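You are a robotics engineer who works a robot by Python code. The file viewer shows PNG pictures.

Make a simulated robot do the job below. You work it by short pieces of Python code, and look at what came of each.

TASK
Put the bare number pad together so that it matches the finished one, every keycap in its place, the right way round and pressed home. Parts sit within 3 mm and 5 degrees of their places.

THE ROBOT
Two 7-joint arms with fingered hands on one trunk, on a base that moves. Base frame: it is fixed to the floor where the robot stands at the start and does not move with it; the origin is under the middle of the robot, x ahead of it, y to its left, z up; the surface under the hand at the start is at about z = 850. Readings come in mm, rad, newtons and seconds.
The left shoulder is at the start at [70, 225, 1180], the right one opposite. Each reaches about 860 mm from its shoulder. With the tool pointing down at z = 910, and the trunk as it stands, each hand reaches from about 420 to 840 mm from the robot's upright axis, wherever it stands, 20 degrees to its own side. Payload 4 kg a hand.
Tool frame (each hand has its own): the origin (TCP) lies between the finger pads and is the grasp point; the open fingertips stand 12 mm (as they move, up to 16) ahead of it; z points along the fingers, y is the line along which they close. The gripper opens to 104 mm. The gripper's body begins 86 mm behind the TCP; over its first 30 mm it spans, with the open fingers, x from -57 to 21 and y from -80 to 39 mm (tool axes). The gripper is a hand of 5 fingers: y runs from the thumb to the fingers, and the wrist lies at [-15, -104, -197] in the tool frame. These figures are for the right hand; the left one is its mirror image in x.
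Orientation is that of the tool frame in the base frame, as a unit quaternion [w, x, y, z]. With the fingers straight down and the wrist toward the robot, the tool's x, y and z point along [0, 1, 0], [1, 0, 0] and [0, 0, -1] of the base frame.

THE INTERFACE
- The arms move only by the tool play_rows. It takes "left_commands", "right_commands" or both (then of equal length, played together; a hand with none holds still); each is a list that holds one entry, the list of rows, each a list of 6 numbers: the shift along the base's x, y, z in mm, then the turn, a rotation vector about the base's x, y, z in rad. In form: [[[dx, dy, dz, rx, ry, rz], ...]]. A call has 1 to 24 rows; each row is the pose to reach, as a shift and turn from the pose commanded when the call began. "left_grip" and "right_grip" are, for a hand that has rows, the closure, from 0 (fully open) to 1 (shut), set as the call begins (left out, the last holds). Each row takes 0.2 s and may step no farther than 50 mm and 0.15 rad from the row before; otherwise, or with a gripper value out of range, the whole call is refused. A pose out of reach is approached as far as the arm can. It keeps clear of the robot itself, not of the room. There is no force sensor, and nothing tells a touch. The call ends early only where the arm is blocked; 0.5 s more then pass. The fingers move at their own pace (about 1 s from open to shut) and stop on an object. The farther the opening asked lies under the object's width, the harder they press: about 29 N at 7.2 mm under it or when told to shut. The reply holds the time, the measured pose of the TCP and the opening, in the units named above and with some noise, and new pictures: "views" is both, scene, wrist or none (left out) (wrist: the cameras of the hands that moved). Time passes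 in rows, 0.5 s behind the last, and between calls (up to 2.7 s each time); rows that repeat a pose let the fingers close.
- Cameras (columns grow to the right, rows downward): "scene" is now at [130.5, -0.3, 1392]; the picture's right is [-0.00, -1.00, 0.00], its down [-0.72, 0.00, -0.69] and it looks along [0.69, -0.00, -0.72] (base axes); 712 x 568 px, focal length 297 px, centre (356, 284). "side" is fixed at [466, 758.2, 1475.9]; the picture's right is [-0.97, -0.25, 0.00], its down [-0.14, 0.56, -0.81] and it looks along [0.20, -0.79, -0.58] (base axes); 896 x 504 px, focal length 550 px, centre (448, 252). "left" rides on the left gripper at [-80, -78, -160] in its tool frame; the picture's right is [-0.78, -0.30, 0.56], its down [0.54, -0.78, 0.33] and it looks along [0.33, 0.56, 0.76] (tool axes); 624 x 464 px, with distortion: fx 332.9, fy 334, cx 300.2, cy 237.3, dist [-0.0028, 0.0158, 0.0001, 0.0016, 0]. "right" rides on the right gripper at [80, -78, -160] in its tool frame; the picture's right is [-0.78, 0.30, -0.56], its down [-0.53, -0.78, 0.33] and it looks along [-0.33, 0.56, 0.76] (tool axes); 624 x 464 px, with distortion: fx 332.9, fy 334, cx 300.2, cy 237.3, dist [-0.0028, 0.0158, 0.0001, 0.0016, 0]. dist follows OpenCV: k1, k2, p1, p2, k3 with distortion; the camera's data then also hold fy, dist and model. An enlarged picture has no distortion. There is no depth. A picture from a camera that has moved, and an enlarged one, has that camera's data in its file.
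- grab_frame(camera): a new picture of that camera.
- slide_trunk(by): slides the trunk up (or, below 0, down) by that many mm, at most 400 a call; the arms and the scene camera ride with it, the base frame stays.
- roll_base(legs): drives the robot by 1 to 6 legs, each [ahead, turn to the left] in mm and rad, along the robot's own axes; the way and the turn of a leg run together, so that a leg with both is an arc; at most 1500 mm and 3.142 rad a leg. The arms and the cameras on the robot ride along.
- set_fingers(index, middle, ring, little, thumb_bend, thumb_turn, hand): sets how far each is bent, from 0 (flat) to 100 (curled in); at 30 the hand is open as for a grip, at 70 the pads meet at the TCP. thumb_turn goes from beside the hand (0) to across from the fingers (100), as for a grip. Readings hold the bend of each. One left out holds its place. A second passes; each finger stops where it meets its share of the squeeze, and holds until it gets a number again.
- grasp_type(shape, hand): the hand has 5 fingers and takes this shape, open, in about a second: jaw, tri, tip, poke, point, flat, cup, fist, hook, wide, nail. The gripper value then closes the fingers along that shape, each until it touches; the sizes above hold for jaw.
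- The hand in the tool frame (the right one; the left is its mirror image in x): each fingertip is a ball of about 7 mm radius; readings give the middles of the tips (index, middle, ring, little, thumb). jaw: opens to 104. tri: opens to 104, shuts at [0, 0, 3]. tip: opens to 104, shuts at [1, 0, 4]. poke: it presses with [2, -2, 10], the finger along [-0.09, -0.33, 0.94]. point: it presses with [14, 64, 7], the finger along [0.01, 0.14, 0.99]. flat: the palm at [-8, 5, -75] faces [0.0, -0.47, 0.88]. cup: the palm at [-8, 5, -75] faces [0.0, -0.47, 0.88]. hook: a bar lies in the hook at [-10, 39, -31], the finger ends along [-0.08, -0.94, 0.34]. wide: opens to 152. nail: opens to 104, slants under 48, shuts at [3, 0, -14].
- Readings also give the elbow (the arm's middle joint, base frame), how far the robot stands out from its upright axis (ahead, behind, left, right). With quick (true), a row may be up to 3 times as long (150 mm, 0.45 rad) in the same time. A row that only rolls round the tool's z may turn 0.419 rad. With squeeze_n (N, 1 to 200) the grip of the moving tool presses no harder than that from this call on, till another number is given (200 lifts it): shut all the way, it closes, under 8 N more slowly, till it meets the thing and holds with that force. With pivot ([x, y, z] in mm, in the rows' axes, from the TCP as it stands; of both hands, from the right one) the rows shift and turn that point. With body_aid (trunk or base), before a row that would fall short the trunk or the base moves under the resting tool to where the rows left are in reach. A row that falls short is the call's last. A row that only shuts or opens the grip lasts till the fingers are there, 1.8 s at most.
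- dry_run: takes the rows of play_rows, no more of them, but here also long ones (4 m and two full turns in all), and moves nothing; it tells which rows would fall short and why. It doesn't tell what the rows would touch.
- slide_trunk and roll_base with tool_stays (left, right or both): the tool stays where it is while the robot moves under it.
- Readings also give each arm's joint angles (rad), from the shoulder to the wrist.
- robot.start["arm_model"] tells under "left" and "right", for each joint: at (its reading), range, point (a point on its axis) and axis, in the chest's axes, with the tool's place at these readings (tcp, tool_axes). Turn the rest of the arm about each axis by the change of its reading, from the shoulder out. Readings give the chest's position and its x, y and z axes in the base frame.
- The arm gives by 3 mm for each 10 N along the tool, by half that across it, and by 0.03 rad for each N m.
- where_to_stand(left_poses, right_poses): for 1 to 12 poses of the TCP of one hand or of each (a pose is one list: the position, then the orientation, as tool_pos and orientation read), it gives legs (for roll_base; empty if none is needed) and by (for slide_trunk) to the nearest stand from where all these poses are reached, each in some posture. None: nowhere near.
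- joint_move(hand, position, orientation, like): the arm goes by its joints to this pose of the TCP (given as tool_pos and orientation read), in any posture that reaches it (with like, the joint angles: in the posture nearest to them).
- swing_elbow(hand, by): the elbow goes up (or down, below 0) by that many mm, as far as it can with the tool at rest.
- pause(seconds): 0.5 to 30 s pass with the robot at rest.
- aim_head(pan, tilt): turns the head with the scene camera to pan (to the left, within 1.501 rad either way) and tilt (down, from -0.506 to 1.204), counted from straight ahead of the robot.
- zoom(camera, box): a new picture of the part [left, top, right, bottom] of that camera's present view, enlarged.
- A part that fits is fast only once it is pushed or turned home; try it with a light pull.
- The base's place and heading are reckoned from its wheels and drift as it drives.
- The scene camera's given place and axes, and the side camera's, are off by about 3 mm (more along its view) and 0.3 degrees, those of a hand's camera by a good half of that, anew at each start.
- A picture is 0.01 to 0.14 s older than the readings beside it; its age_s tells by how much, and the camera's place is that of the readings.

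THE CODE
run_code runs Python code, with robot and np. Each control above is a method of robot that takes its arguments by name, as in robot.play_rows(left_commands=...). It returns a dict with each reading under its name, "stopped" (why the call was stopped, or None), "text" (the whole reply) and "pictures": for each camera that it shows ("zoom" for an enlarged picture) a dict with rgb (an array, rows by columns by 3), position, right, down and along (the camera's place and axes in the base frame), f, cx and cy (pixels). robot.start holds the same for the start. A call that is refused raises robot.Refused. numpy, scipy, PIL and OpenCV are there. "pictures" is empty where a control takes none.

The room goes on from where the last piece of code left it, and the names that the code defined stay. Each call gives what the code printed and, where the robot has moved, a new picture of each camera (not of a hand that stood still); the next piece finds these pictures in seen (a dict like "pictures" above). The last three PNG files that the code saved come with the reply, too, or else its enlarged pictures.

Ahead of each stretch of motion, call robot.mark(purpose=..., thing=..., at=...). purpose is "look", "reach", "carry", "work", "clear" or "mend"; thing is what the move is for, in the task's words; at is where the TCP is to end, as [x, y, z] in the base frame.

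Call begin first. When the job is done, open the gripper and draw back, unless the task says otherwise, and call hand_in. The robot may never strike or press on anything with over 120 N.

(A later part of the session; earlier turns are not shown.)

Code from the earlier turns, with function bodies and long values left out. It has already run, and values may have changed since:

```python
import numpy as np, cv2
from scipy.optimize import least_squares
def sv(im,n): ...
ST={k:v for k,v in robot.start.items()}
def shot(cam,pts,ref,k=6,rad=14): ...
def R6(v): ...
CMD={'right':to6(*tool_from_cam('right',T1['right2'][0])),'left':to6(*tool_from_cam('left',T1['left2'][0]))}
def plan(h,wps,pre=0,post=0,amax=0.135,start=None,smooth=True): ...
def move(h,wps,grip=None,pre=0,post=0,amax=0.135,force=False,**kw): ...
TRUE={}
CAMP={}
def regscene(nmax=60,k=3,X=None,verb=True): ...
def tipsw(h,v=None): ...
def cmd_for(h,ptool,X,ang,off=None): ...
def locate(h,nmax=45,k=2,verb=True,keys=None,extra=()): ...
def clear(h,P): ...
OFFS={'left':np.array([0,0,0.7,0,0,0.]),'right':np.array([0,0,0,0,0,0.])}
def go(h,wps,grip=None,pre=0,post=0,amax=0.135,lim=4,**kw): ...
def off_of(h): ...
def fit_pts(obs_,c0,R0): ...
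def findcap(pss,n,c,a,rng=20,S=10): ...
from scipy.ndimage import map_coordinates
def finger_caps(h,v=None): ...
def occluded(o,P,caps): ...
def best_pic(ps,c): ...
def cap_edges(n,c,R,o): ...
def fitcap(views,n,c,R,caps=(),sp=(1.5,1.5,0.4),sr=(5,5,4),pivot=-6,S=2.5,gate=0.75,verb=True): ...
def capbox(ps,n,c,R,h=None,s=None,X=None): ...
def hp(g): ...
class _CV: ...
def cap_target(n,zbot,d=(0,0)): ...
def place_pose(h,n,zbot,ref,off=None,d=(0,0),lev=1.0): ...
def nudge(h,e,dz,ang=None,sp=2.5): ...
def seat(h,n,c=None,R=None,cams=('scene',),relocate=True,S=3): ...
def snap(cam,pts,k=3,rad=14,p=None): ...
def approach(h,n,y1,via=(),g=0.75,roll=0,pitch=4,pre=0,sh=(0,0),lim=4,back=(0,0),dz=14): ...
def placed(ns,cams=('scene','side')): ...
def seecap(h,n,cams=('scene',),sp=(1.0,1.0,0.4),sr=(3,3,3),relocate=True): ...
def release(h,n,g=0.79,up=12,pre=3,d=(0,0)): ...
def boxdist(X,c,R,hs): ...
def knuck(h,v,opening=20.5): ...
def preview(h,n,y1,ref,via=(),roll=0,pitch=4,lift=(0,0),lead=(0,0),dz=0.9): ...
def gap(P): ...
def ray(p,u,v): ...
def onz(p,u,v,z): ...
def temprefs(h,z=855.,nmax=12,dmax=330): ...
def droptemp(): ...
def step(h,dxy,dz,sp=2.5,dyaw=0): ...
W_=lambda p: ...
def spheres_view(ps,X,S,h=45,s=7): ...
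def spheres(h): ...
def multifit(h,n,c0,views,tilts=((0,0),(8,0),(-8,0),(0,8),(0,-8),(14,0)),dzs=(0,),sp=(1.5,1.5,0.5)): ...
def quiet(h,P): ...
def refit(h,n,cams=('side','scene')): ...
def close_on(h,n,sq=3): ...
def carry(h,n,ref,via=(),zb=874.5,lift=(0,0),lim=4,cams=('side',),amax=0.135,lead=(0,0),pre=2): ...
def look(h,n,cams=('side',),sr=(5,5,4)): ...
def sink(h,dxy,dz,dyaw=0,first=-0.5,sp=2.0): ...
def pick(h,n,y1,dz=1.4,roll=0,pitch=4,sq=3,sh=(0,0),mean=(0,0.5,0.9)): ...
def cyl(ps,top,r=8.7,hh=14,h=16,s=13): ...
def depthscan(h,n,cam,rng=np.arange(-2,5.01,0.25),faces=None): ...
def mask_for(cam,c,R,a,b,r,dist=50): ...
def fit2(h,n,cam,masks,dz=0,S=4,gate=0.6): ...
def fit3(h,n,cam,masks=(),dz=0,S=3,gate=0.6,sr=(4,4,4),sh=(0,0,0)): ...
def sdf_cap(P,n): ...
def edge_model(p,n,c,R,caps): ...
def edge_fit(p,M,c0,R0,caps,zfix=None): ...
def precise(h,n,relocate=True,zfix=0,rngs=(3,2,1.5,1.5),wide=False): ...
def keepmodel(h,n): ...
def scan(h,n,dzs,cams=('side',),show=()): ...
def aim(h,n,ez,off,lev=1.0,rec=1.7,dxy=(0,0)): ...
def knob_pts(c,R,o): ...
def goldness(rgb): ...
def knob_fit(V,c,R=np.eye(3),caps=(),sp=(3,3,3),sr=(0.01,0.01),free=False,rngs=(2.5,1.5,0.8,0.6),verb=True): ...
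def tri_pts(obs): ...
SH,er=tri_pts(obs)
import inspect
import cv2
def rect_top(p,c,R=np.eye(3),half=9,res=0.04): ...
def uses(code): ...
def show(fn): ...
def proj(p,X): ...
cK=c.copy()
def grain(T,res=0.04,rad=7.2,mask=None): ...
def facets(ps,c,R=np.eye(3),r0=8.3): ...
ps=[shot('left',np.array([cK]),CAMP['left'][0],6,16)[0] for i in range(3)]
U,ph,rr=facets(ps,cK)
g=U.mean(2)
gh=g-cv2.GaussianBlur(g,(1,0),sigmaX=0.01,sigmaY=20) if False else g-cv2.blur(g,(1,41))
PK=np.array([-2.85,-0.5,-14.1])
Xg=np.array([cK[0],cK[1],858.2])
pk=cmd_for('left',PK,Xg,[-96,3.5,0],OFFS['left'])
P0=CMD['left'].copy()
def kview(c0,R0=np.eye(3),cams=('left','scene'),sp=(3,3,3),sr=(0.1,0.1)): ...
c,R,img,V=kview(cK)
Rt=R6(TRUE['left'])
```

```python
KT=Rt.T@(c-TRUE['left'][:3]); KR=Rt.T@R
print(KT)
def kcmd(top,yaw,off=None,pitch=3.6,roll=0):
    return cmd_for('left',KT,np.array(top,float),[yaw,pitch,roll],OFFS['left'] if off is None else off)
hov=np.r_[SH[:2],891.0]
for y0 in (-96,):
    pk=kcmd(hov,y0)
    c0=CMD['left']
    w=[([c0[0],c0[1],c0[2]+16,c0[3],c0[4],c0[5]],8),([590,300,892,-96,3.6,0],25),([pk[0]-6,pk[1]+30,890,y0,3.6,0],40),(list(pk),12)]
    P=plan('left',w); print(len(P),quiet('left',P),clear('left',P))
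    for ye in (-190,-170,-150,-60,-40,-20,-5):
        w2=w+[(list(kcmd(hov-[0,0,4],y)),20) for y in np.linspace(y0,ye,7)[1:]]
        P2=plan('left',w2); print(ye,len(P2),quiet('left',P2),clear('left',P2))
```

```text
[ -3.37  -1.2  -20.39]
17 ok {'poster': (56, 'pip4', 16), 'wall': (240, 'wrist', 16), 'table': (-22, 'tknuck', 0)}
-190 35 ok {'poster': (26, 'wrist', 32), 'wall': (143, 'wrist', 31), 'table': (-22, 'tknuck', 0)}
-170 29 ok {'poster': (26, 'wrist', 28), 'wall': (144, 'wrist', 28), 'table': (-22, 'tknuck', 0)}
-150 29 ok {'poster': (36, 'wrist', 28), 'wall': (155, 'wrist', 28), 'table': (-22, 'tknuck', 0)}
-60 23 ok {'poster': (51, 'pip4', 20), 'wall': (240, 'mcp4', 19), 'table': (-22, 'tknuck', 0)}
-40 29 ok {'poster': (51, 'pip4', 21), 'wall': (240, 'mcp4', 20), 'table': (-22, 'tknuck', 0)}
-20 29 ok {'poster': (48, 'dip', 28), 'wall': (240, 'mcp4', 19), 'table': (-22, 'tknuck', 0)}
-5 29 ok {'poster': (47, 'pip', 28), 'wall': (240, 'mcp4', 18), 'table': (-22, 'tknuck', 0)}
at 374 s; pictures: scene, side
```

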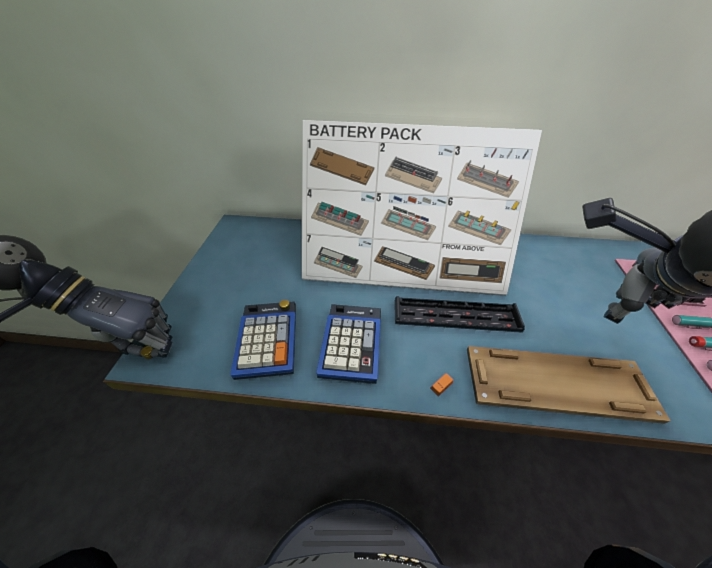

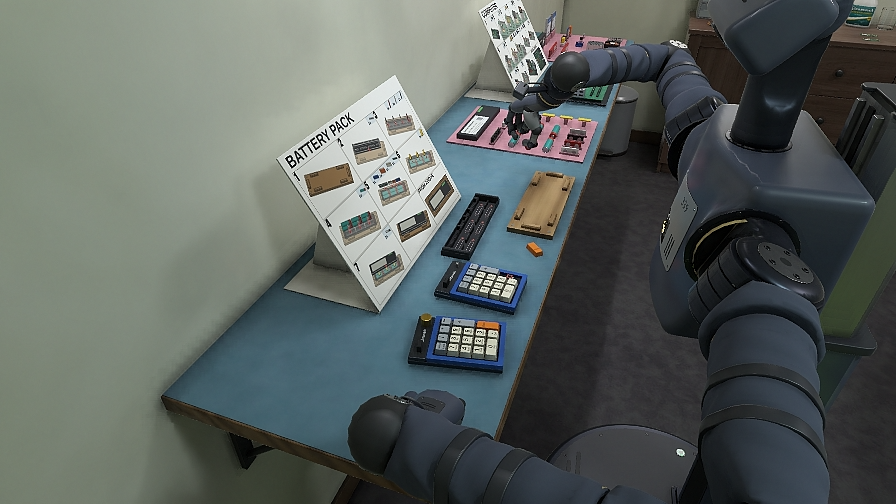

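```python
y0=-100.8
pk=kcmd(hov,y0); c0=CMD['left']
w=[([c0[0],c0[1],c0[2]+16,c0[3],c0[4],c0[5]],8),([590,300,892,-97,3.6,0],25),([pk[0]-6,pk[1]+30,888,y0,3.6,0],36),(list(pk),12)]
robot.mark(purpose='carry',thing='knob',at=[float(pk[0]),float(pk[1]),float(pk[2]-6)])
r=go('left',w)
locate('left'); regscene()
def kmeas(cams=('left','scene'),sp=(3,3,3),sr=(0.1,0.1),keep=True):
    global KT,KR
    Rt=R6(TRUE['left']); c0=TRUE['left'][:3]+Rt@KT; R0=Rt@KR
    c,R,img,V=kview(c0,R0,cams,sp,sr)
    kt=Rt.T@(c-TRUE['left'][:3]); b=c-R[:,2]*14.5
    print('in tool',kt,'bottom-SH',b-SH,'top',c,'axis deg',np.degrees(R[:2,2]))
    if keep: KT=kt; KR=Rt.T@R
    return c,R,img,V
c,R,img,V=kmeas()
sv(img,'z1.png')
```

```text
left n 18 cmd [ 651.68  -34.21  866.53 -100.9     3.7     0.  ] read-cmd [-0.88  1.71  6.37  0.7  -0.23 -0.26] w 10.8 tips [-3.1, 11.6, -12.4] [-2.2, -14.8, -15.3] chest z 1086.0
reg n=29 in=28 med=0.10 [1.43 1.04 0.01] [-0.02 -0.07 -0.4 ] out: ['CE']
left true [ 652.    -35.1   871.24 -100.6     3.45   -0.24] true-cmd [ 0.32 -0.89  4.71  0.3  -0.25 -0.24]
reg n=54 in=54 med=0.05 [-0.98 -2.17  2.21] [-0.2   0.22 -0.08] out: []
knob [649.81 -32.5  891.1 ] tilt [0.16 0.04] {'r': np.float64(8.732571531825814), 'H': np.float64(14.473496820470995), 'ch': 0.6} [('left', 70, 61), ('scene', 64, 24)]
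in tool [ -2.72  -0.95 -19.95] bottom-SH [ 0.76 -1.12  2.6 ] top [649.81 -32.5  891.1 ] axis deg [ 0.04 -0.16]
at 378 s; pictures: scene, left, side, z1.png
```

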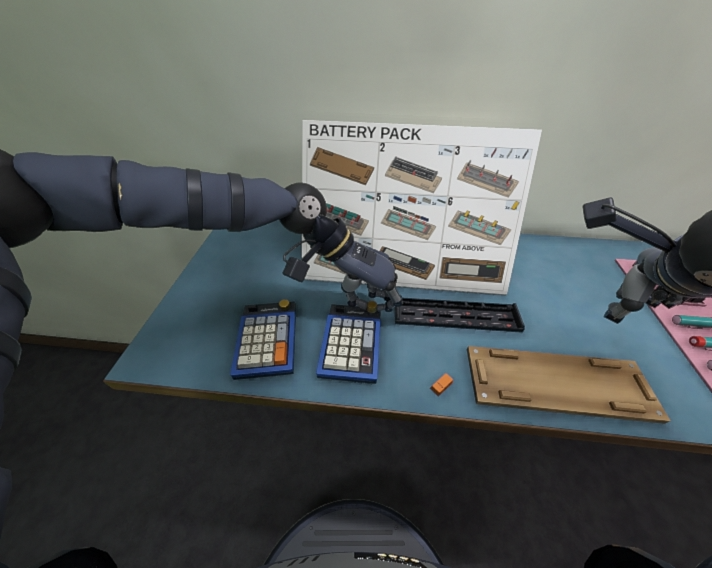

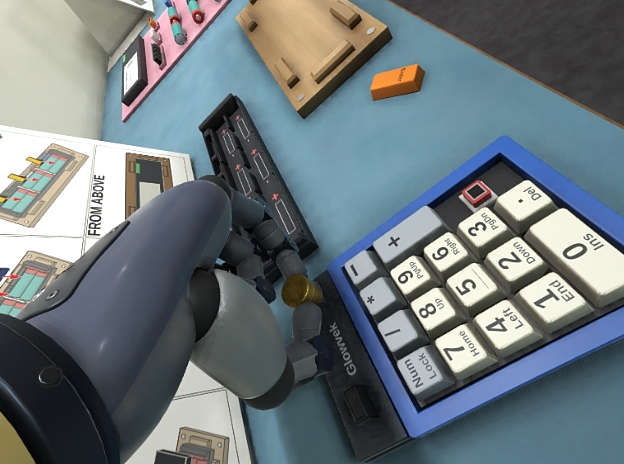

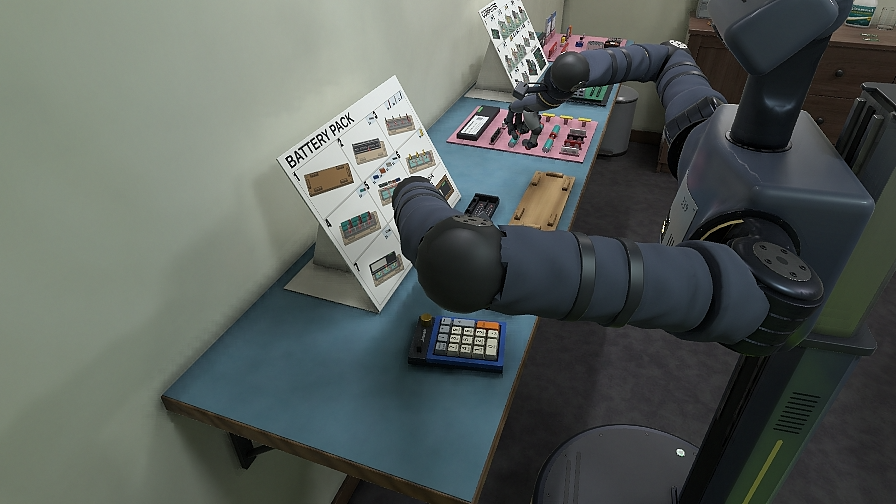

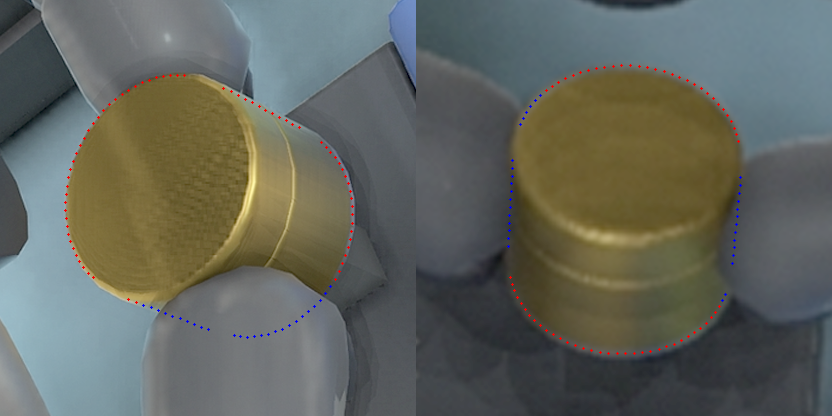

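```python
c,R,img,V=kmeas(sr=(3,3))
b=c-R[:,2]*14.5-SH
P0=CMD['left'].copy(); P0[:2]-=b[:2]; P0[2]-=b[2]-0.2
r=move('left',[(list(P0),4)])
locate('left')
c,R,img,V=kmeas(sr=(3,3))
sv(img,'z1.png')
```

```text
knob [649.99 -33.13 890.87] tilt [3.77 0.45] {'r': np.float64(8.732652979597818), 'H': np.float64(14.473516846402848), 'ch': 0.6} [('left', 70, 59), ('scene', 62, 35)]
in tool [ -2.42  -0.38 -19.69] bottom-SH [ 0.88 -0.83  2.4 ] top [649.99 -33.13 890.87] axis deg [ 0.29 -3.78]
left n 1 cmd [ 650.8   -33.38  864.33 -100.9     3.7     0.  ] read-cmd [-1.1   1.58  6.87  0.7  -0.23 -0.26] w 10.8 tips [-3.1, 11.6, -12.4] [-2.2, -14.8, -15.3] chest z 1086.0
reg n=30 in=29 med=0.10 [ 0.28 -0.17  0.08] [ 0.03 -0.06 -0.29] out: ['CE']
left true [ 651.11  -33.01  869.03 -100.59    3.48   -0.18] true-cmd [ 0.31  0.37  4.71  0.31 -0.22 -0.18]
knob [649.24 -31.28 888.57] tilt [5.11 1.06] {'r': np.float64(8.73265721375618), 'H': np.float64(14.473519445290657), 'ch': 0.6} [('left', 67, 57), ('scene', 62, 31)]
in tool [ -2.21  -0.17 -19.58] bottom-SH [-0.01  1.37  0.13] top [649.24 -31.28 888.57] axis deg [ 0.85 -5.14]
at 379 s; pictures: scene, side, z1.png
```

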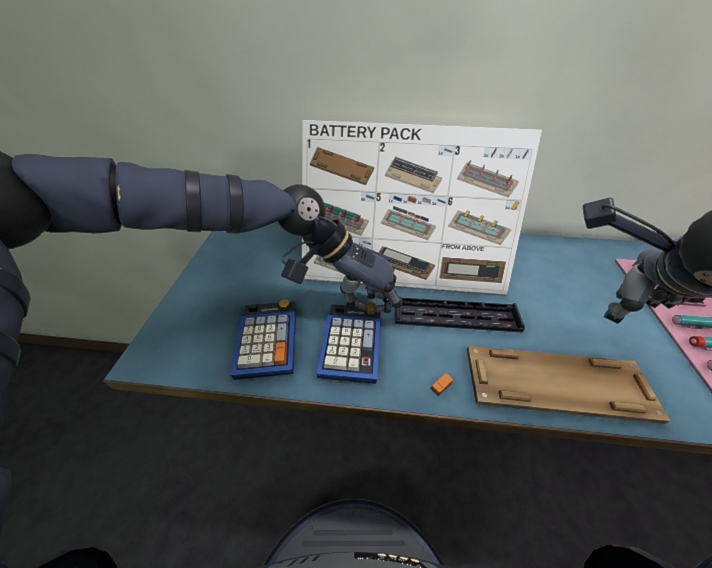

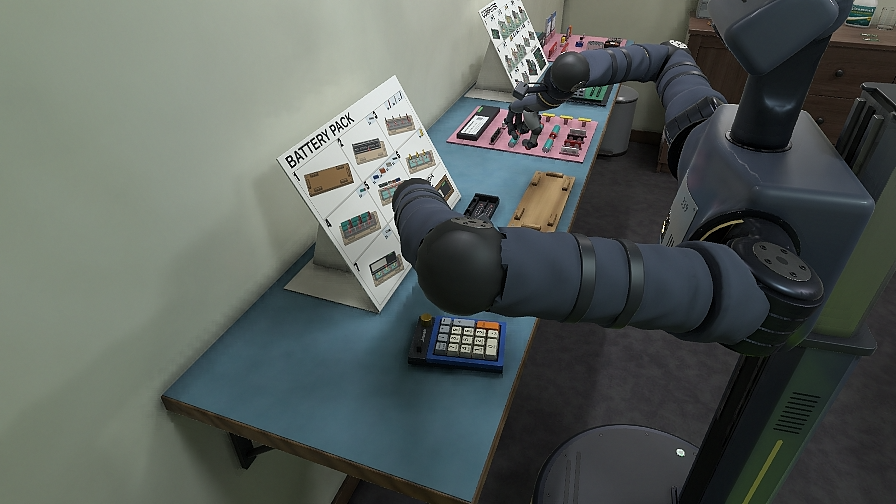

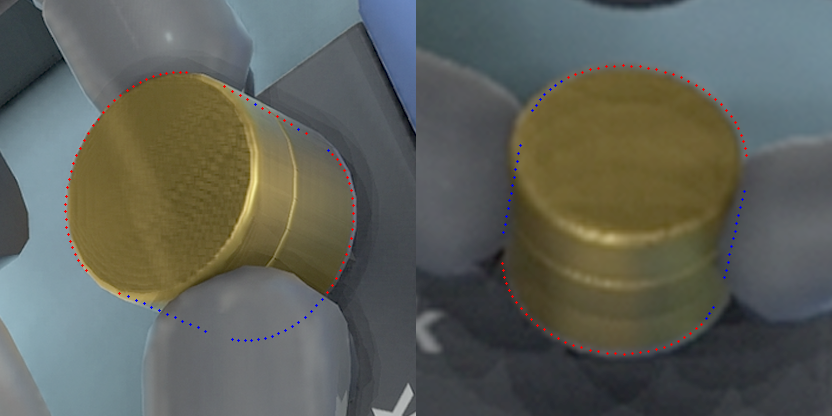

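```python
KT=np.array([-2.72,-0.95,-19.95]); KR=R6(TRUE['left']).T
c,R,img,V=kmeas(sr=(0.1,0.1))
Rt=R6(TRUE['left'])
c1,R1,img1,V1=kview(c,R,('left',),(0.3,0.3,0.3),(3,3)); print(c1-R1[:,2]*14.5-SH,np.degrees(R1[:2,2]))
sv(np.hstack([img,img1]),'z1.png')
p=V['scene'][0]; q=proj(p,c-[0,0,7]).astype(int)
a=p['rgb'][max(q[1]-60,0):q[1]+60,max(q[0]-60,0):q[0]+60]
sv(cv2.resize(a,None,fx=7,fy=7,interpolation=cv2.INTER_CUBIC),'z2.png')
print(np.array(p['right']),np.array(p['down']))
```

```text
knob [648.99 -30.54 888.71] tilt [-0.   -0.02] {'r': np.float64(8.73259993844855), 'H': np.float64(14.473504696110913), 'ch': 0.6} [('left', 68, 56), ('scene', 61, 34)]
in tool [ -2.61  -0.84 -19.76] bottom-SH [-0.04  0.81  0.21] top [648.99 -30.54 888.71] axis deg [-0.02  0.  ]
knob [649.03 -30.73 888.59] tilt [ 0.76 -0.17] {'r': np.float64(8.732711442690919), 'H': np.float64(14.473543168110755), 'ch': 0.6} [('left', 68, 60)]
[0.04 0.81 0.09] [-0.17 -0.76]
[-0. -1.  0.] [-0.73 -0.   -0.69]
at 379 s; pictures: z1.png, z2.png
```

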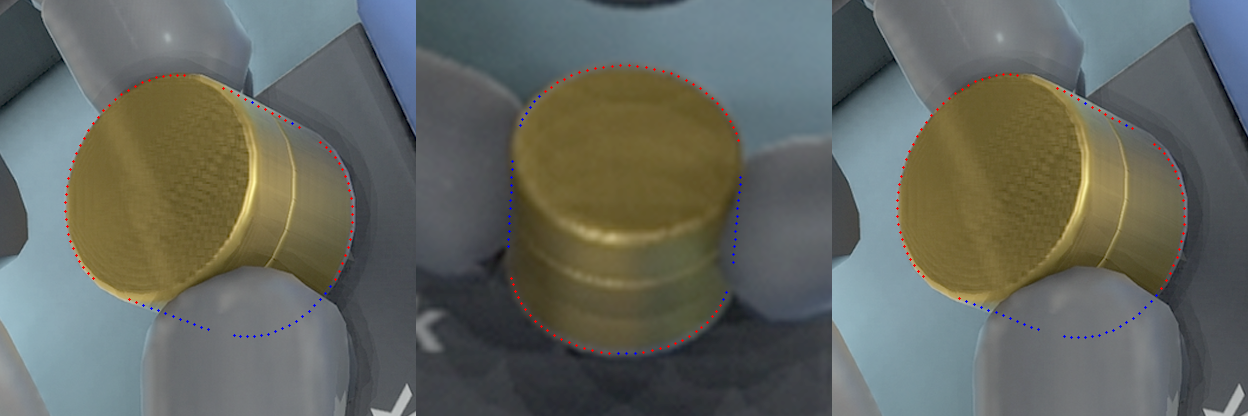

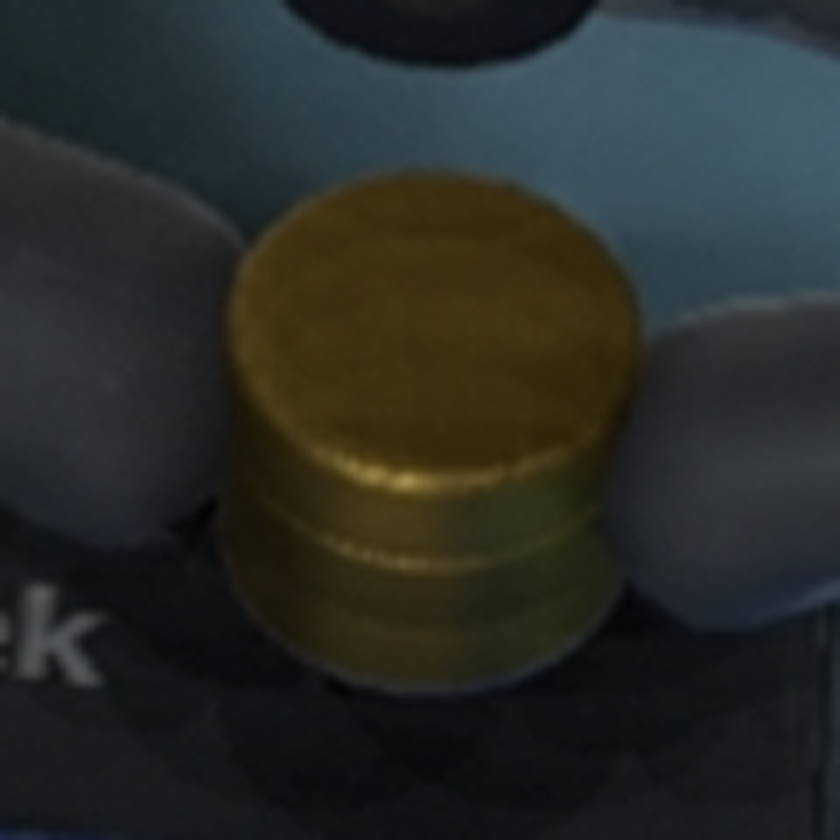

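```python
P0=CMD['left'].copy(); P0[1]-=0.6; P0[2]-=3.2
r=move('left',[(list(P0),1.7)])
locate('left')
c,R,img,V=kmeas(sr=(0.1,0.1))
c1,R1,img1,V1=kview(c,R,('left',),(0.3,0.3,0.3),(3,3)); print(c1-R1[:,2]*14.5-SH,np.degrees(R1[:2,2]))
sv(np.hstack([img,img1]),'z1.png')
```

```text
left n 2 cmd [ 650.8   -33.98  861.13 -100.9     3.7     0.  ] read-cmd [-0.7   2.28  6.37  0.7  -0.23 -0.26] w 10.8 tips [-3.1, 11.6, -12.4] [-2.2, -14.8, -15.3] chest z 1086.1
reg n=30 in=30 med=0.10 [3.42 0.16 1.13] [-0.02 -0.07 -0.28] out: []
left true [ 650.65  -33.78  866.43 -100.57    3.49   -0.16] true-cmd [-0.15  0.2   5.3   0.33 -0.21 -0.16]
knob [648.64 -31.51 886.62] tilt [-0.01 -0.08] {'r': np.float64(8.732597484067345), 'H': np.float64(14.473504771121002), 'ch': 0.6} [('left', 68, 59), ('scene', 62, 32)]
in tool [ -2.45  -0.63 -20.27] bottom-SH [-0.38 -0.17 -1.88] top [648.64 -31.51 886.62] axis deg [-0.08  0.01]
knob [648.58 -31.54 886.43] tilt [-0.85 -1.14] {'r': np.float64(8.732721929907544), 'H': np.float64(14.473546153915775), 'ch': 0.6} [('left', 68, 59)]
[-0.17 -0.42 -2.07] [-1.14  0.85]
at 379 s; pictures: scene, side, z1.png
```

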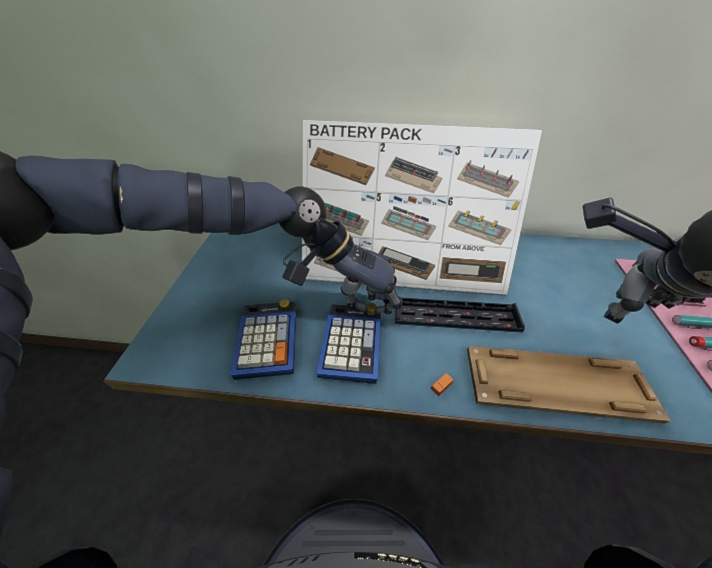

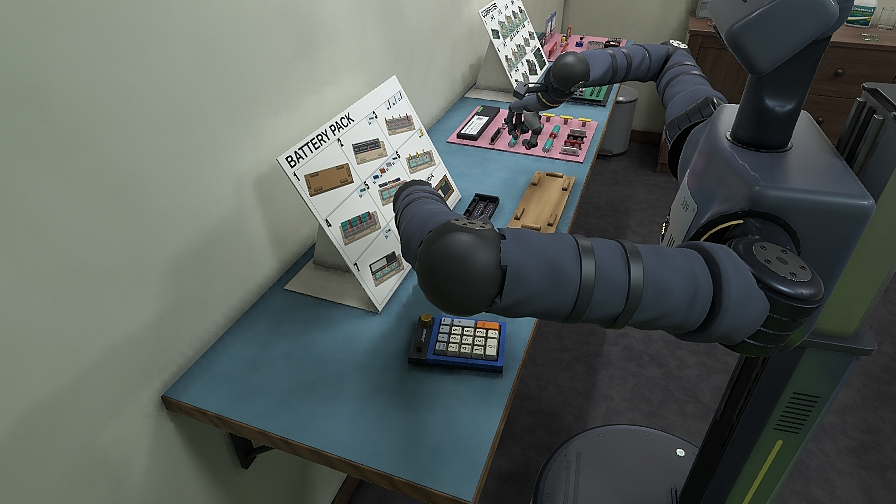

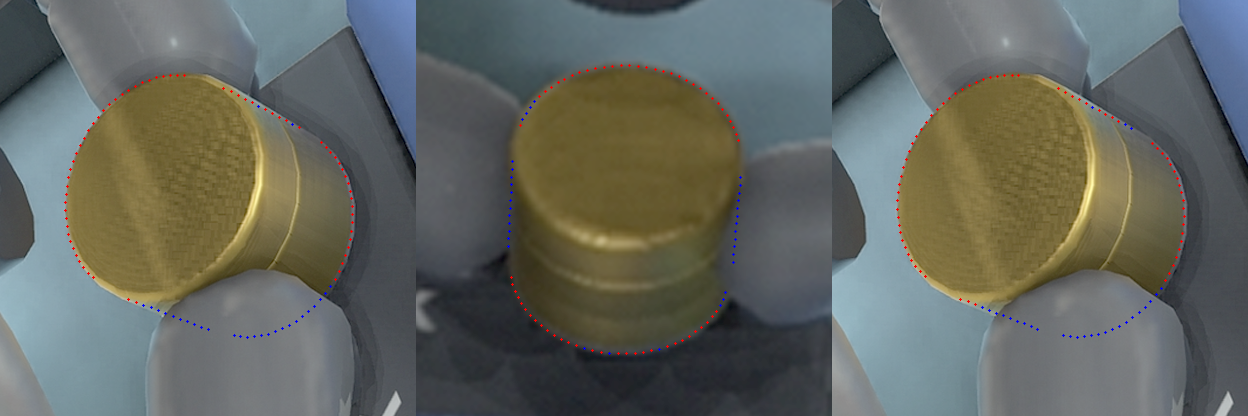

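```python
def twist(d,dz,c):
    P=CMD['left'].copy(); X=c[:2]-(TRUE['left']-P)[:2]
    n=int(np.ceil(abs(d)/7.6)); w=[]
    for i in range(1,n+1):
        a=np.radians(d*i/n); Q=P.copy(); M=np.array([[np.cos(a),-np.sin(a)],[np.sin(a),np.cos(a)]])
        Q[:2]=X+M@(P[:2]-X); Q[3]+=d*i/n; Q[2]+=dz*i/n; w.append((list(Q),10))
    r=move('left',w)
    locate('left')
    return r
def kphase(c,R,cam='left'):
    ps=[shot(cam,np.array([c]),CAMP[cam][0],6,16)[0] for i in range(2)]
    U,ph,rr=facets(ps,c); g=U.mean(2); g=cv2.GaussianBlur(g,(5,1),0); 
    gh=g-cv2.blur(g,(1,31)); gr=np.gradient(cv2.blur(g,(1,31)),axis=1)
    d=-(gh*gr).sum(1)/((gr**2).sum(1)+np.median((gr**2).sum(1)))   # outward shift of the rim
    z=(d*np.exp(-1j*24*ph)).mean()
    return (-np.degrees(np.angle(z))/24)%15,abs(z)
print('phase',kphase(c,R))
robot.mark(purpose='work',thing='knob',at=[float(x) for x in CMD['left'][:3]])
twist(15,-0.7,c)
c,R,img,V=kmeas(sr=(0.1,0.1)); print('phase',kphase(c,R))
sv(img,'z1.png')
```

```text
phase (np.float64(5.072920027642131), np.float64(0.20790423104186495))
left n 2 cmd [651.32 -33.38 860.43 -85.9    3.7    0.  ] read-cmd [-1.12  0.88  4.57  0.26 -0.15 -0.25] w 10.7 tips [-3.1, 11.6, -12.4] [-2.2, -14.8, -15.3] chest z 1085.0
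reg n=34 in=34 med=0.10 [1.45 1.14 0.56] [ 0.08 -0.05 -0.32] out: []
left true [651.61 -33.58 863.88 -85.85   3.51  -0.23] true-cmd [ 0.28 -0.2   3.45  0.05 -0.19 -0.23]
knob [648.8  -31.51 885.  ] tilt [-0.01 -0.03] {'r': np.float64(8.732670954335234), 'H': np.float64(14.473529265072392), 'ch': 0.6} [('left', 70, 37), ('scene', 60, 33)]
in tool [ -2.73  -0.97 -21.21] bottom-SH [-0.22 -0.17 -3.5 ] top [648.8  -31.51 885.  ] axis deg [-0.03  0.  ]
phase (np.float64(4.6002445462737205), np.float64(0.23947351058764257))
at 380 s; pictures: scene, left, side, z1.png
```

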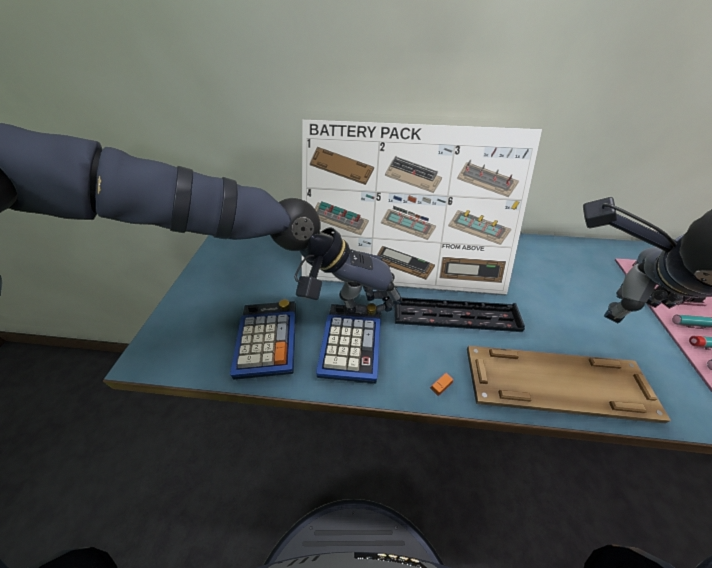

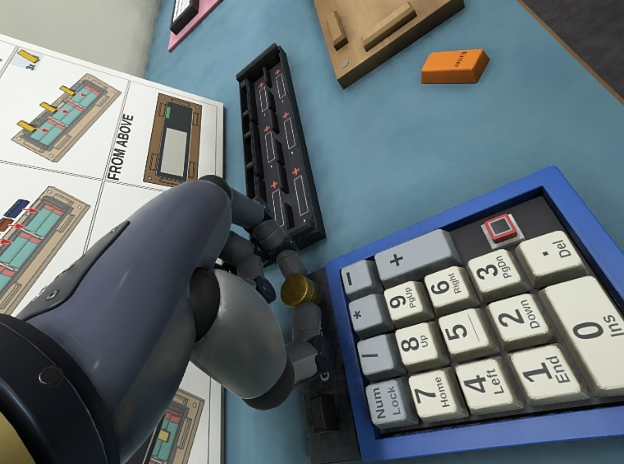

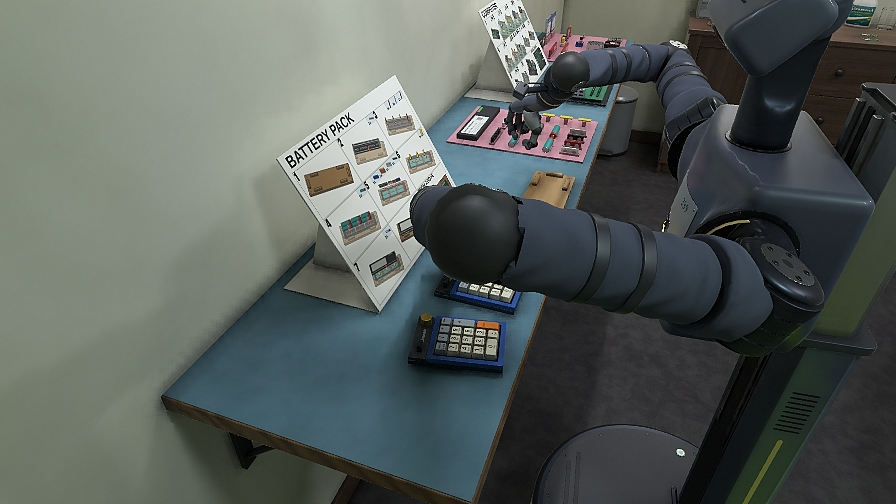

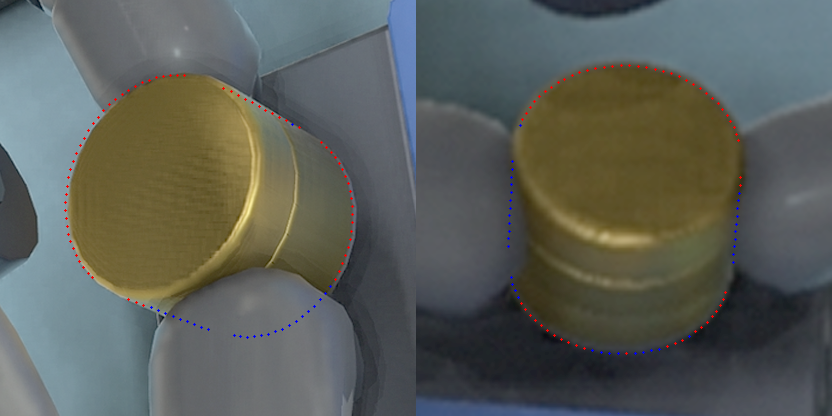

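```python
for i in range(2):
    c,R,img,V=kview(c+np.array([0,0,0.3*(1-i)]),np.eye(3),('left','scene'),(3,3,3),(1.5,1.5))
    print(c-R[:,2]*14.5-SH,np.degrees(R[:2,2]),R6(TRUE['left']).T@(c-TRUE['left'][:3]))
ps=[shot('left',np.array([c]),CAMP['left'][0],6,16)[0] for i in range(3)]
U2,ph,rr=facets(ps,c,R)
sv(cv2.resize(U2.transpose(1,0,2).astype(np.uint8),(1440,360)),'z2.png')
sv(img,'z1.png')
def phs(U):
    g=U.mean(2); g=cv2.GaussianBlur(g,(5,1),0)
    gh=g-cv2.blur(g,(1,31)); gr=np.gradient(cv2.blur(g,(1,31)),axis=1)
    d=-(gh*gr).sum(1)/((gr**2).sum(1)+np.median((gr**2).sum(1)))
    z=(d*np.exp(-1j*24*ph)).mean(); return (-np.degrees(np.angle(z))/24)%15,abs(z)
print(phs(U),phs(U2))
```

```text
knob [648.77 -31.67 884.93] tilt [ 1.56 -0.71] {'r': np.float64(8.732690249598154), 'H': np.float64(14.473530215049687), 'ch': 0.6} [('left', 69, 40), ('scene', 65, 36)]
[-0.08  0.07 -3.56] [-0.71 -1.56] [ -2.77  -0.82 -21.14]
knob [648.69 -31.63 885.  ] tilt [ 1.83 -0.99] {'r': np.float64(8.732680695464136), 'H': np.float64(14.473525738564556), 'ch': 0.6} [('left', 69, 40), ('scene', 66, 37)]
[-0.1   0.18 -3.49] [-0.99 -1.83] [ -2.85  -0.86 -21.21]
(np.float64(13.17307934725563), np.float64(0.32201170591022504)) (np.float64(4.6896056213399495), np.float64(0.260867065657474))
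at 380 s; pictures: z2.png, z1.png
```

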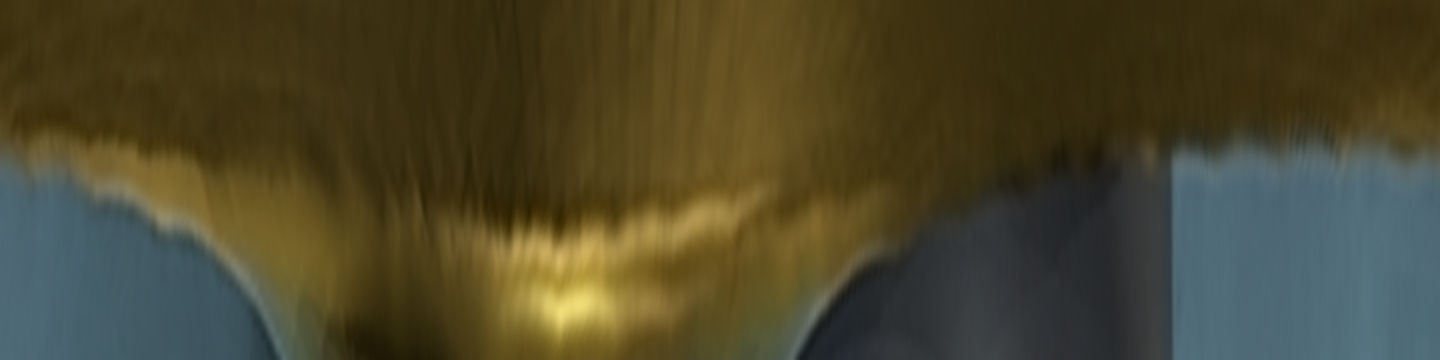

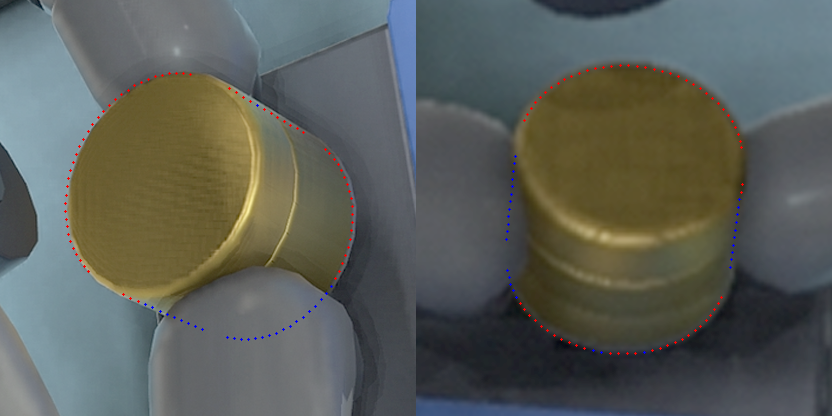

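```python
twist(-5,-2.6,c)
c,R,img,V=kmeas(sr=(0.1,0.1)); print('phase',kphase(c,R))
sv(img,'z1.png'); print(tipsw('left'))
```

```text
left n 1 cmd [651.14 -33.63 857.83 -90.9    3.7    0.  ] read-cmd [-1.34  1.43  5.77  0.1  -0.14 -0.2 ] w 11.0 tips [-3.1, 11.6, -12.4] [-2.2, -14.8, -15.3] chest z 1085.0
reg n=33 in=32 med=0.11 [ 1.73  0.49 -0.55] [-0.05 -0.04 -0.2 ] out: ['CE']
left true [651.85 -33.9  862.36 -91.     3.5   -0.17] true-cmd [ 0.71 -0.27  4.53 -0.1  -0.2  -0.17]
knob [648.86 -31.16 883.85] tilt [-0.02 -0.06] {'r': np.float64(8.732778350761091), 'H': np.float64(14.473554233101439), 'ch': 0.6} [('left', 70, 35), ('scene', 61, 22)]
in tool [ -3.1   -1.36 -21.61] bottom-SH [-0.16  0.18 -4.65] top [648.86 -31.16 883.85] axis deg [-0.06  0.01]
phase (np.float64(1.6987652725194435), np.float64(0.2631697987928244))
[array([648.6 , -44.66, 875.45]), array([649.97, -18.15, 876.73])]
at 381 s; pictures: scene, left, side, z1.png
```

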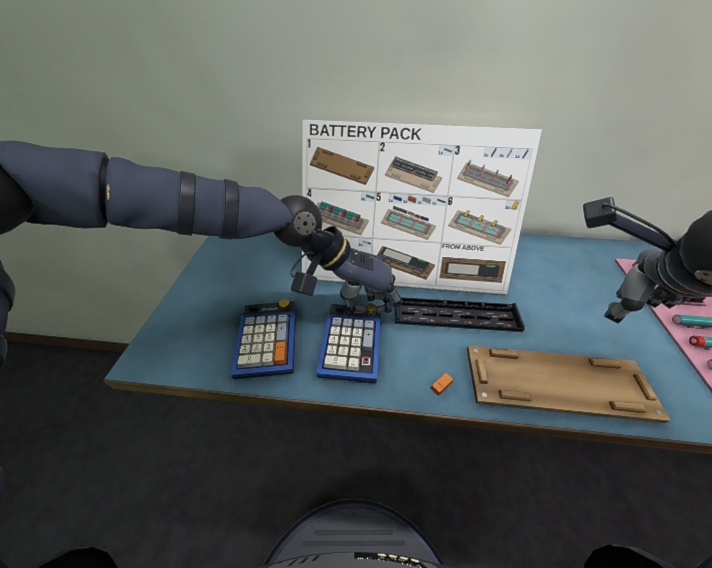

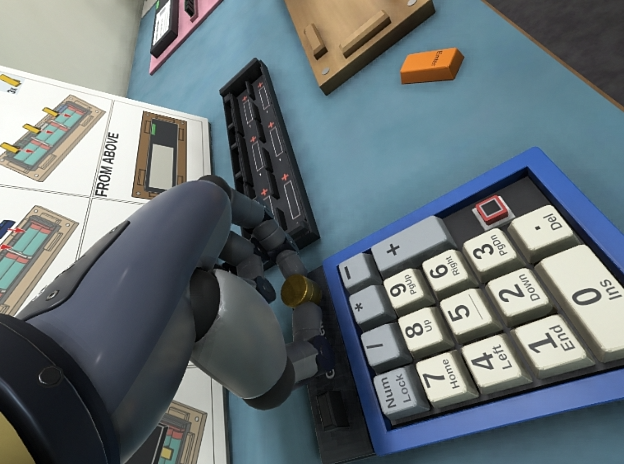

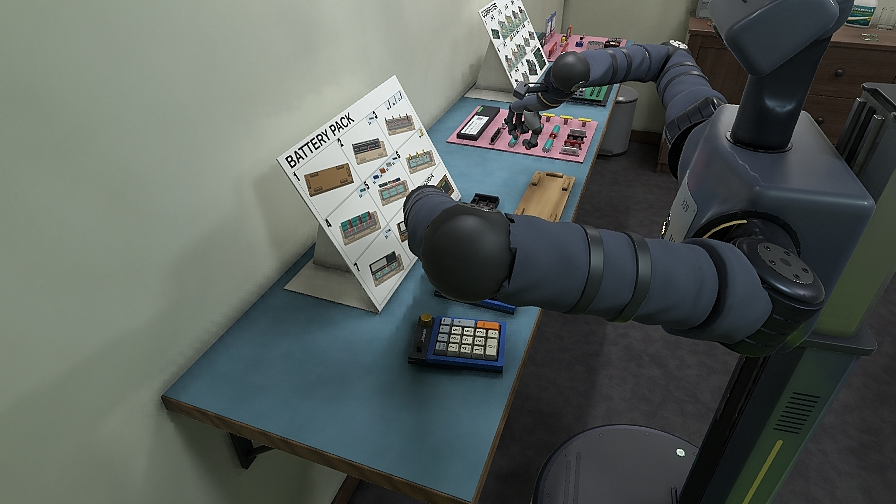

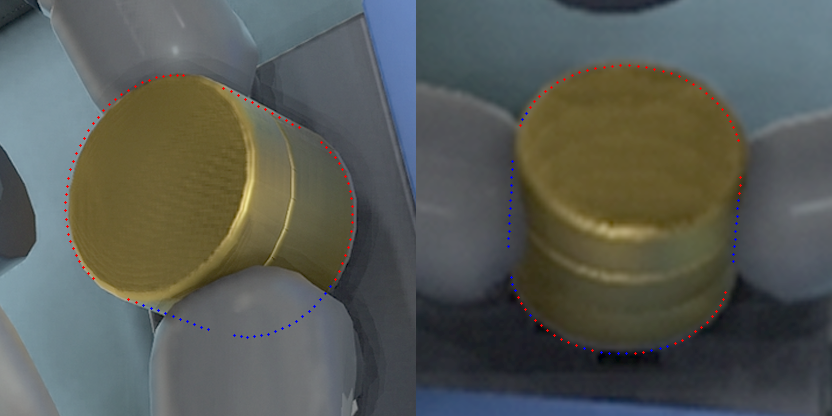

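```python
from scipy.spatial.transform import Rotation as Ro
def ring_pts(r,z,ph): return np.c_[r*np.cos(ph),r*np.sin(ph),np.full(len(ph),z)]
def kfit2(V,c,R,seam=-5.3,free_seam=False,it=4,caps=None):
    caps=finger_caps('left') if caps is None else caps
    r0=8.73; ph=np.radians(np.arange(0,360,4.))
    x=np.zeros(6); 
    def pose(x): return c+x[:3],Ro.from_rotvec([x[3],x[4],0]).as_matrix()@R
    for k,rg in enumerate((1.0,0.7,0.5,0.4)[:it]):
        cc,RR=pose(x); obs=[]
        for cam,ps in V.items():
            p=ps[0]; C=np.array(p['position']); rgb=p['rgb'].astype(float)
            d=RR.T@(C-cc); d2=d[:2]/np.linalg.norm(d[:2]); cs=np.cos(ph)*d2[0]+np.sin(ph)*d2[1]
            sc=p['f']/np.linalg.norm(C-cc)
            gl=cv2.GaussianBlur(rgb.mean(2),(0,0),0.8); gd=cv2.GaussianBlur((rgb[...,0]-rgb[...,2])/(rgb.sum(2)+30)*300,(0,0),0.8)
            for kind,rr_,zz,m in (('sil',r0-0.17,-0.17,cs<-0.15),('sil',r0-0.17,-14.3,cs>0.2),('ridge',r0-0.2,-0.2,cs>0.55),('seam',r0,seam+x[5],cs>0.4)):
                L=ring_pts(rr_,zz,ph[m]); Pw=L@RR.T+cc; T=np.c_[-np.sin(ph[m]),np.cos(ph[m]),0*ph[m]]@RR.T
                uv=proj(p,Pw); t=proj(p,Pw+0.2*T)-uv; nn=np.c_[t[:,1],-t[:,0]]; nn/=np.linalg.norm(nn,axis=1)[:,None]
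                nn*=np.sign(((uv-proj(p,cc+RR@[0,0,zz]))*nn).sum(1))[:,None]
                occ=occluded(C,Pw,caps) if OCC_OK else np.zeros(len(Pw),bool)
                s=np.arange(-rg,rg,0.03)*sc
                for i in np.where(~occ)[0]:
                    q=uv[i]+s[:,None]*nn[i]
                    if kind=='sil':
                        v=map_coordinates(gd,[q[:,1],q[:,0]],order=1); e=-np.gradient(v)*1.0; thr=0.6
                        j=e.argmax(); ok=(v[:3].mean()-v[-3:].mean())>15
                        off=-0.07*sc
                    else:
                        v=map_coordinates(gl,[q[:,1],q[:,0]],order=1); e=v-np.linspace(v[0],v[-1],len(v)); j=e.argmax(); ok=e[j]>3; off=0
                    if ok and 1<j<len(s)-2: obs.append((p,L[i],q[j]+off*nn[i],nn[i],sc,kind,cam))
        def f(x):
            cc,RR=pose(x)
            res=[((proj(p,RR@(L+([0,0,x[5]-x5] if kd=='seam' else 0*L))+cc)-q)@n)/sc for p,L,q,n,sc,kd,cam in obs]
            return np.r_[np.array(res)/0.08,x[5]/(1 if free_seam else 1e-3)]
        x5=x[5]
        sol=least_squares(f,x,loss='cauchy'); x=sol.x
    cc,RR=pose(x); res=sol.fun[:-1]*0.08
    print('kfit2 top',cc,'bottom-SH',cc-RR[:,2]*14.5-SH,'axis',np.degrees(RR[:2,2]),'seam',round(seam+x[5],2),'n',len(res),'med',round(float(np.median(abs(res))),3))
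    ims=[]
    for cam,ps in V.items():
        p=ps[0]; q0=proj(p,cc-[0,0,7]); sc=p['f']/np.linalg.norm(np.array(p['position'])-cc); k=18/sc
        M=np.array([[k,0,250-k*q0[0]],[0,k,250-k*q0[1]]]); a=cv2.warpAffine(np.clip(p['rgb']*1.4,0,255).astype(np.uint8),M,(500,500),flags=cv2.INTER_CUBIC)
        for (pp,L,q,n,s_,kd,cm),e in zip(obs,res):
            if cm==cam:
                u=M@np.r_[q+n*e*s_,1]; cv2.circle(a,(int(u[0]),int(u[1])),1,(255,0,0) if abs(e)<0.15 else (0,0,255),-1)
        ims.append(a)
    return cc,RR,np.hstack(ims)
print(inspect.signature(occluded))
OCC_OK=False
try:
    print(occluded(np.array(V['left'][0]['position']),np.array([c,c]),finger_caps('left'))); OCC_OK=True
except Exception as e: print('occ',e)
c2,R2,im2=kfit2(V,c,np.eye(3),free_seam=True)
c2,R2,im2=kfit2(V,c2,R2,free_seam=True)
sv(im2,'z1.png')
```

```text
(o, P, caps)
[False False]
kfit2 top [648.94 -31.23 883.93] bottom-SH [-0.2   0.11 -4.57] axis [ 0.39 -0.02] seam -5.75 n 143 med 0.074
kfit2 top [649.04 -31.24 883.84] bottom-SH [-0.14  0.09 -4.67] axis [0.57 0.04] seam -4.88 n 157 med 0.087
at 381 s; pictures: z1.png
```

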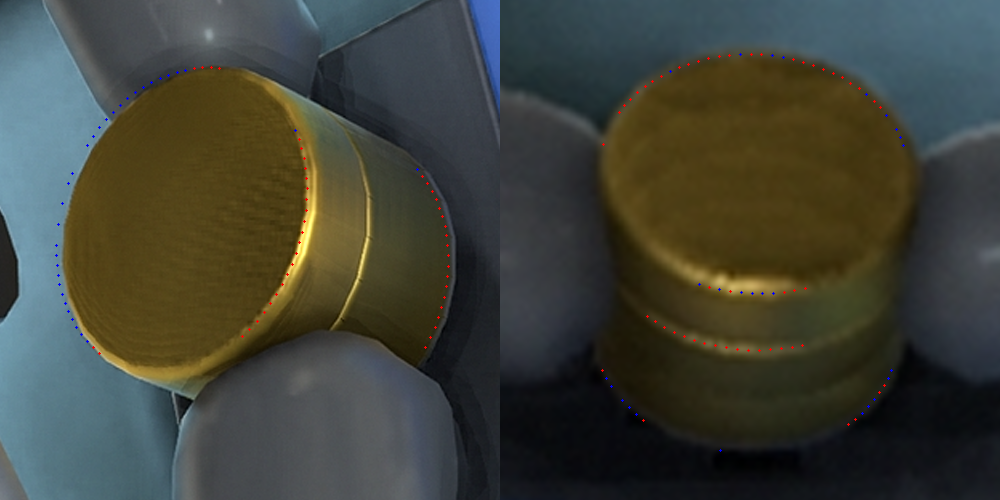

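```python
import io,contextlib
def kbest(V,c,seam=-5.5):
    out=[]
    for tx in (-3,0,3):
        for ty in (-3,0,3):
            for dz in (-0.7,0.3):
                R0=Ro.from_rotvec(np.radians([tx,ty,0])).as_matrix(); c0=c-[0,0,9]+R0[:,2]*9+[0,0,dz]
                s=io.StringIO()
                try:
                    with contextlib.redirect_stdout(s): cc,RR,im=kfit2(V,c0,R0,seam=seam,free_seam=True)
                except Exception as e: continue
                t=s.getvalue().split(); n=int(t[-3]); med=float(t[-1])
                out.append((n/(1+(med/0.1)**2),s.getvalue().strip(),cc,RR,im))
    out.sort(key=lambda o:-o[0])
    for o in out[:4]: print(round(o[0]),o[1])
    return out[0][2:]
c2,R2,im2=kbest(V,c)
sv(im2,'z1.png')
```

```text
102 kfit2 top [648.92 -31.19 884.01] bottom-SH [-0.25  0.18 -4.49] axis [ 0.53 -0.08] seam -5.78 n 153 med 0.071
98 kfit2 top [648.92 -31.18 884.02] bottom-SH [-0.26  0.19 -4.49] axis [ 0.57 -0.08] seam -5.76 n 155 med 0.076
97 kfit2 top [648.92 -31.21 883.98] bottom-SH [-0.18  0.21 -4.53] axis [ 0.22 -0.3 ] seam -5.75 n 145 med 0.07
97 kfit2 top [648.92 -31.22 883.95] bottom-SH [-0.18  0.17 -4.55] axis [ 0.29 -0.21] seam -5.75 n 144 med 0.07
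at 381 s; pictures: z1.png
```

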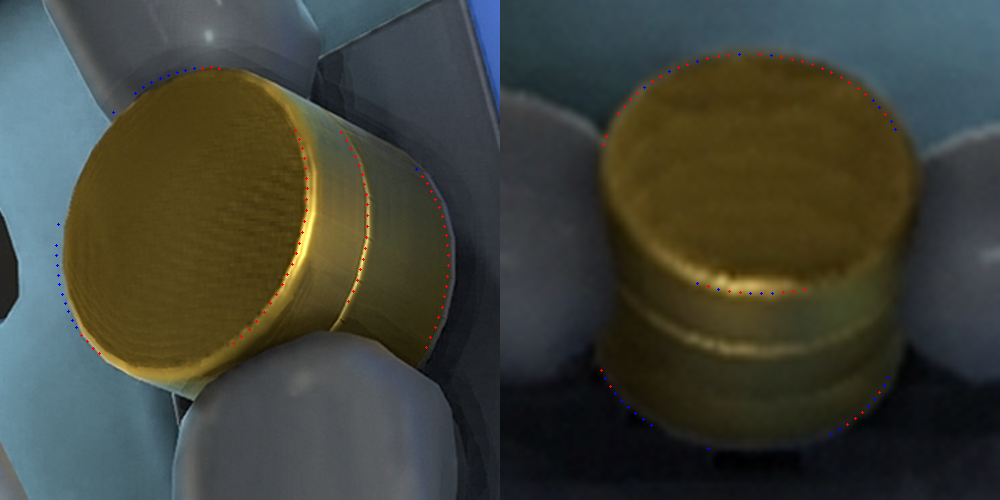

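```python
P0=CMD['left'].copy(); P1=P0.copy(); P1[2]+=24
robot.mark(purpose='clear',thing='knob',at=[float(x) for x in P1[:3]])
r=move('left',[(list(P1),12)],grip=0.72,pre=3)
locate('left')
for z0 in (879.7,883.8):
    c,R,img,V=kview(np.r_[SH[:2],z0],np.eye(3),('left','scene'),(3,3,3),(0.1,0.1))
    sv(img,'z1.png' if z0<880 else 'z2.png')
```

```text
left n 5 cmd [651.14 -33.63 881.83 -90.9    3.7    0.  ] read-cmd [-2.14  2.33  5.67  0.1  -0.14 -0.2 ] w 29.5 tips [-2.6, 22.1, -12.6] [-1.4, -23.1, -14.9] chest z 1084.5
reg n=32 in=32 med=0.10 [1.07 0.48 0.61] [ 0.07 -0.07 -0.3 ] out: []
left true [651.55 -33.32 886.06 -91.     3.58  -0.22] true-cmd [ 0.41  0.31  4.23 -0.1  -0.12 -0.22]
knob [648.93 -31.37 878.81] tilt [0.02 0.04] {'r': np.float64(8.732867868983805), 'H': np.float64(14.47359388093805), 'ch': 0.6} [('left', 88, 62), ('scene', 40, 14)]
knob [649.97 -31.42 879.46] tilt [-0.    0.02] {'r': np.float64(8.732810480205268), 'H': np.float64(14.473565116054699), 'ch': 0.6} [('left', 38, 12), ('scene', 96, 71)]
at 383 s; pictures: scene, left, side, z1.png, z2.png
```

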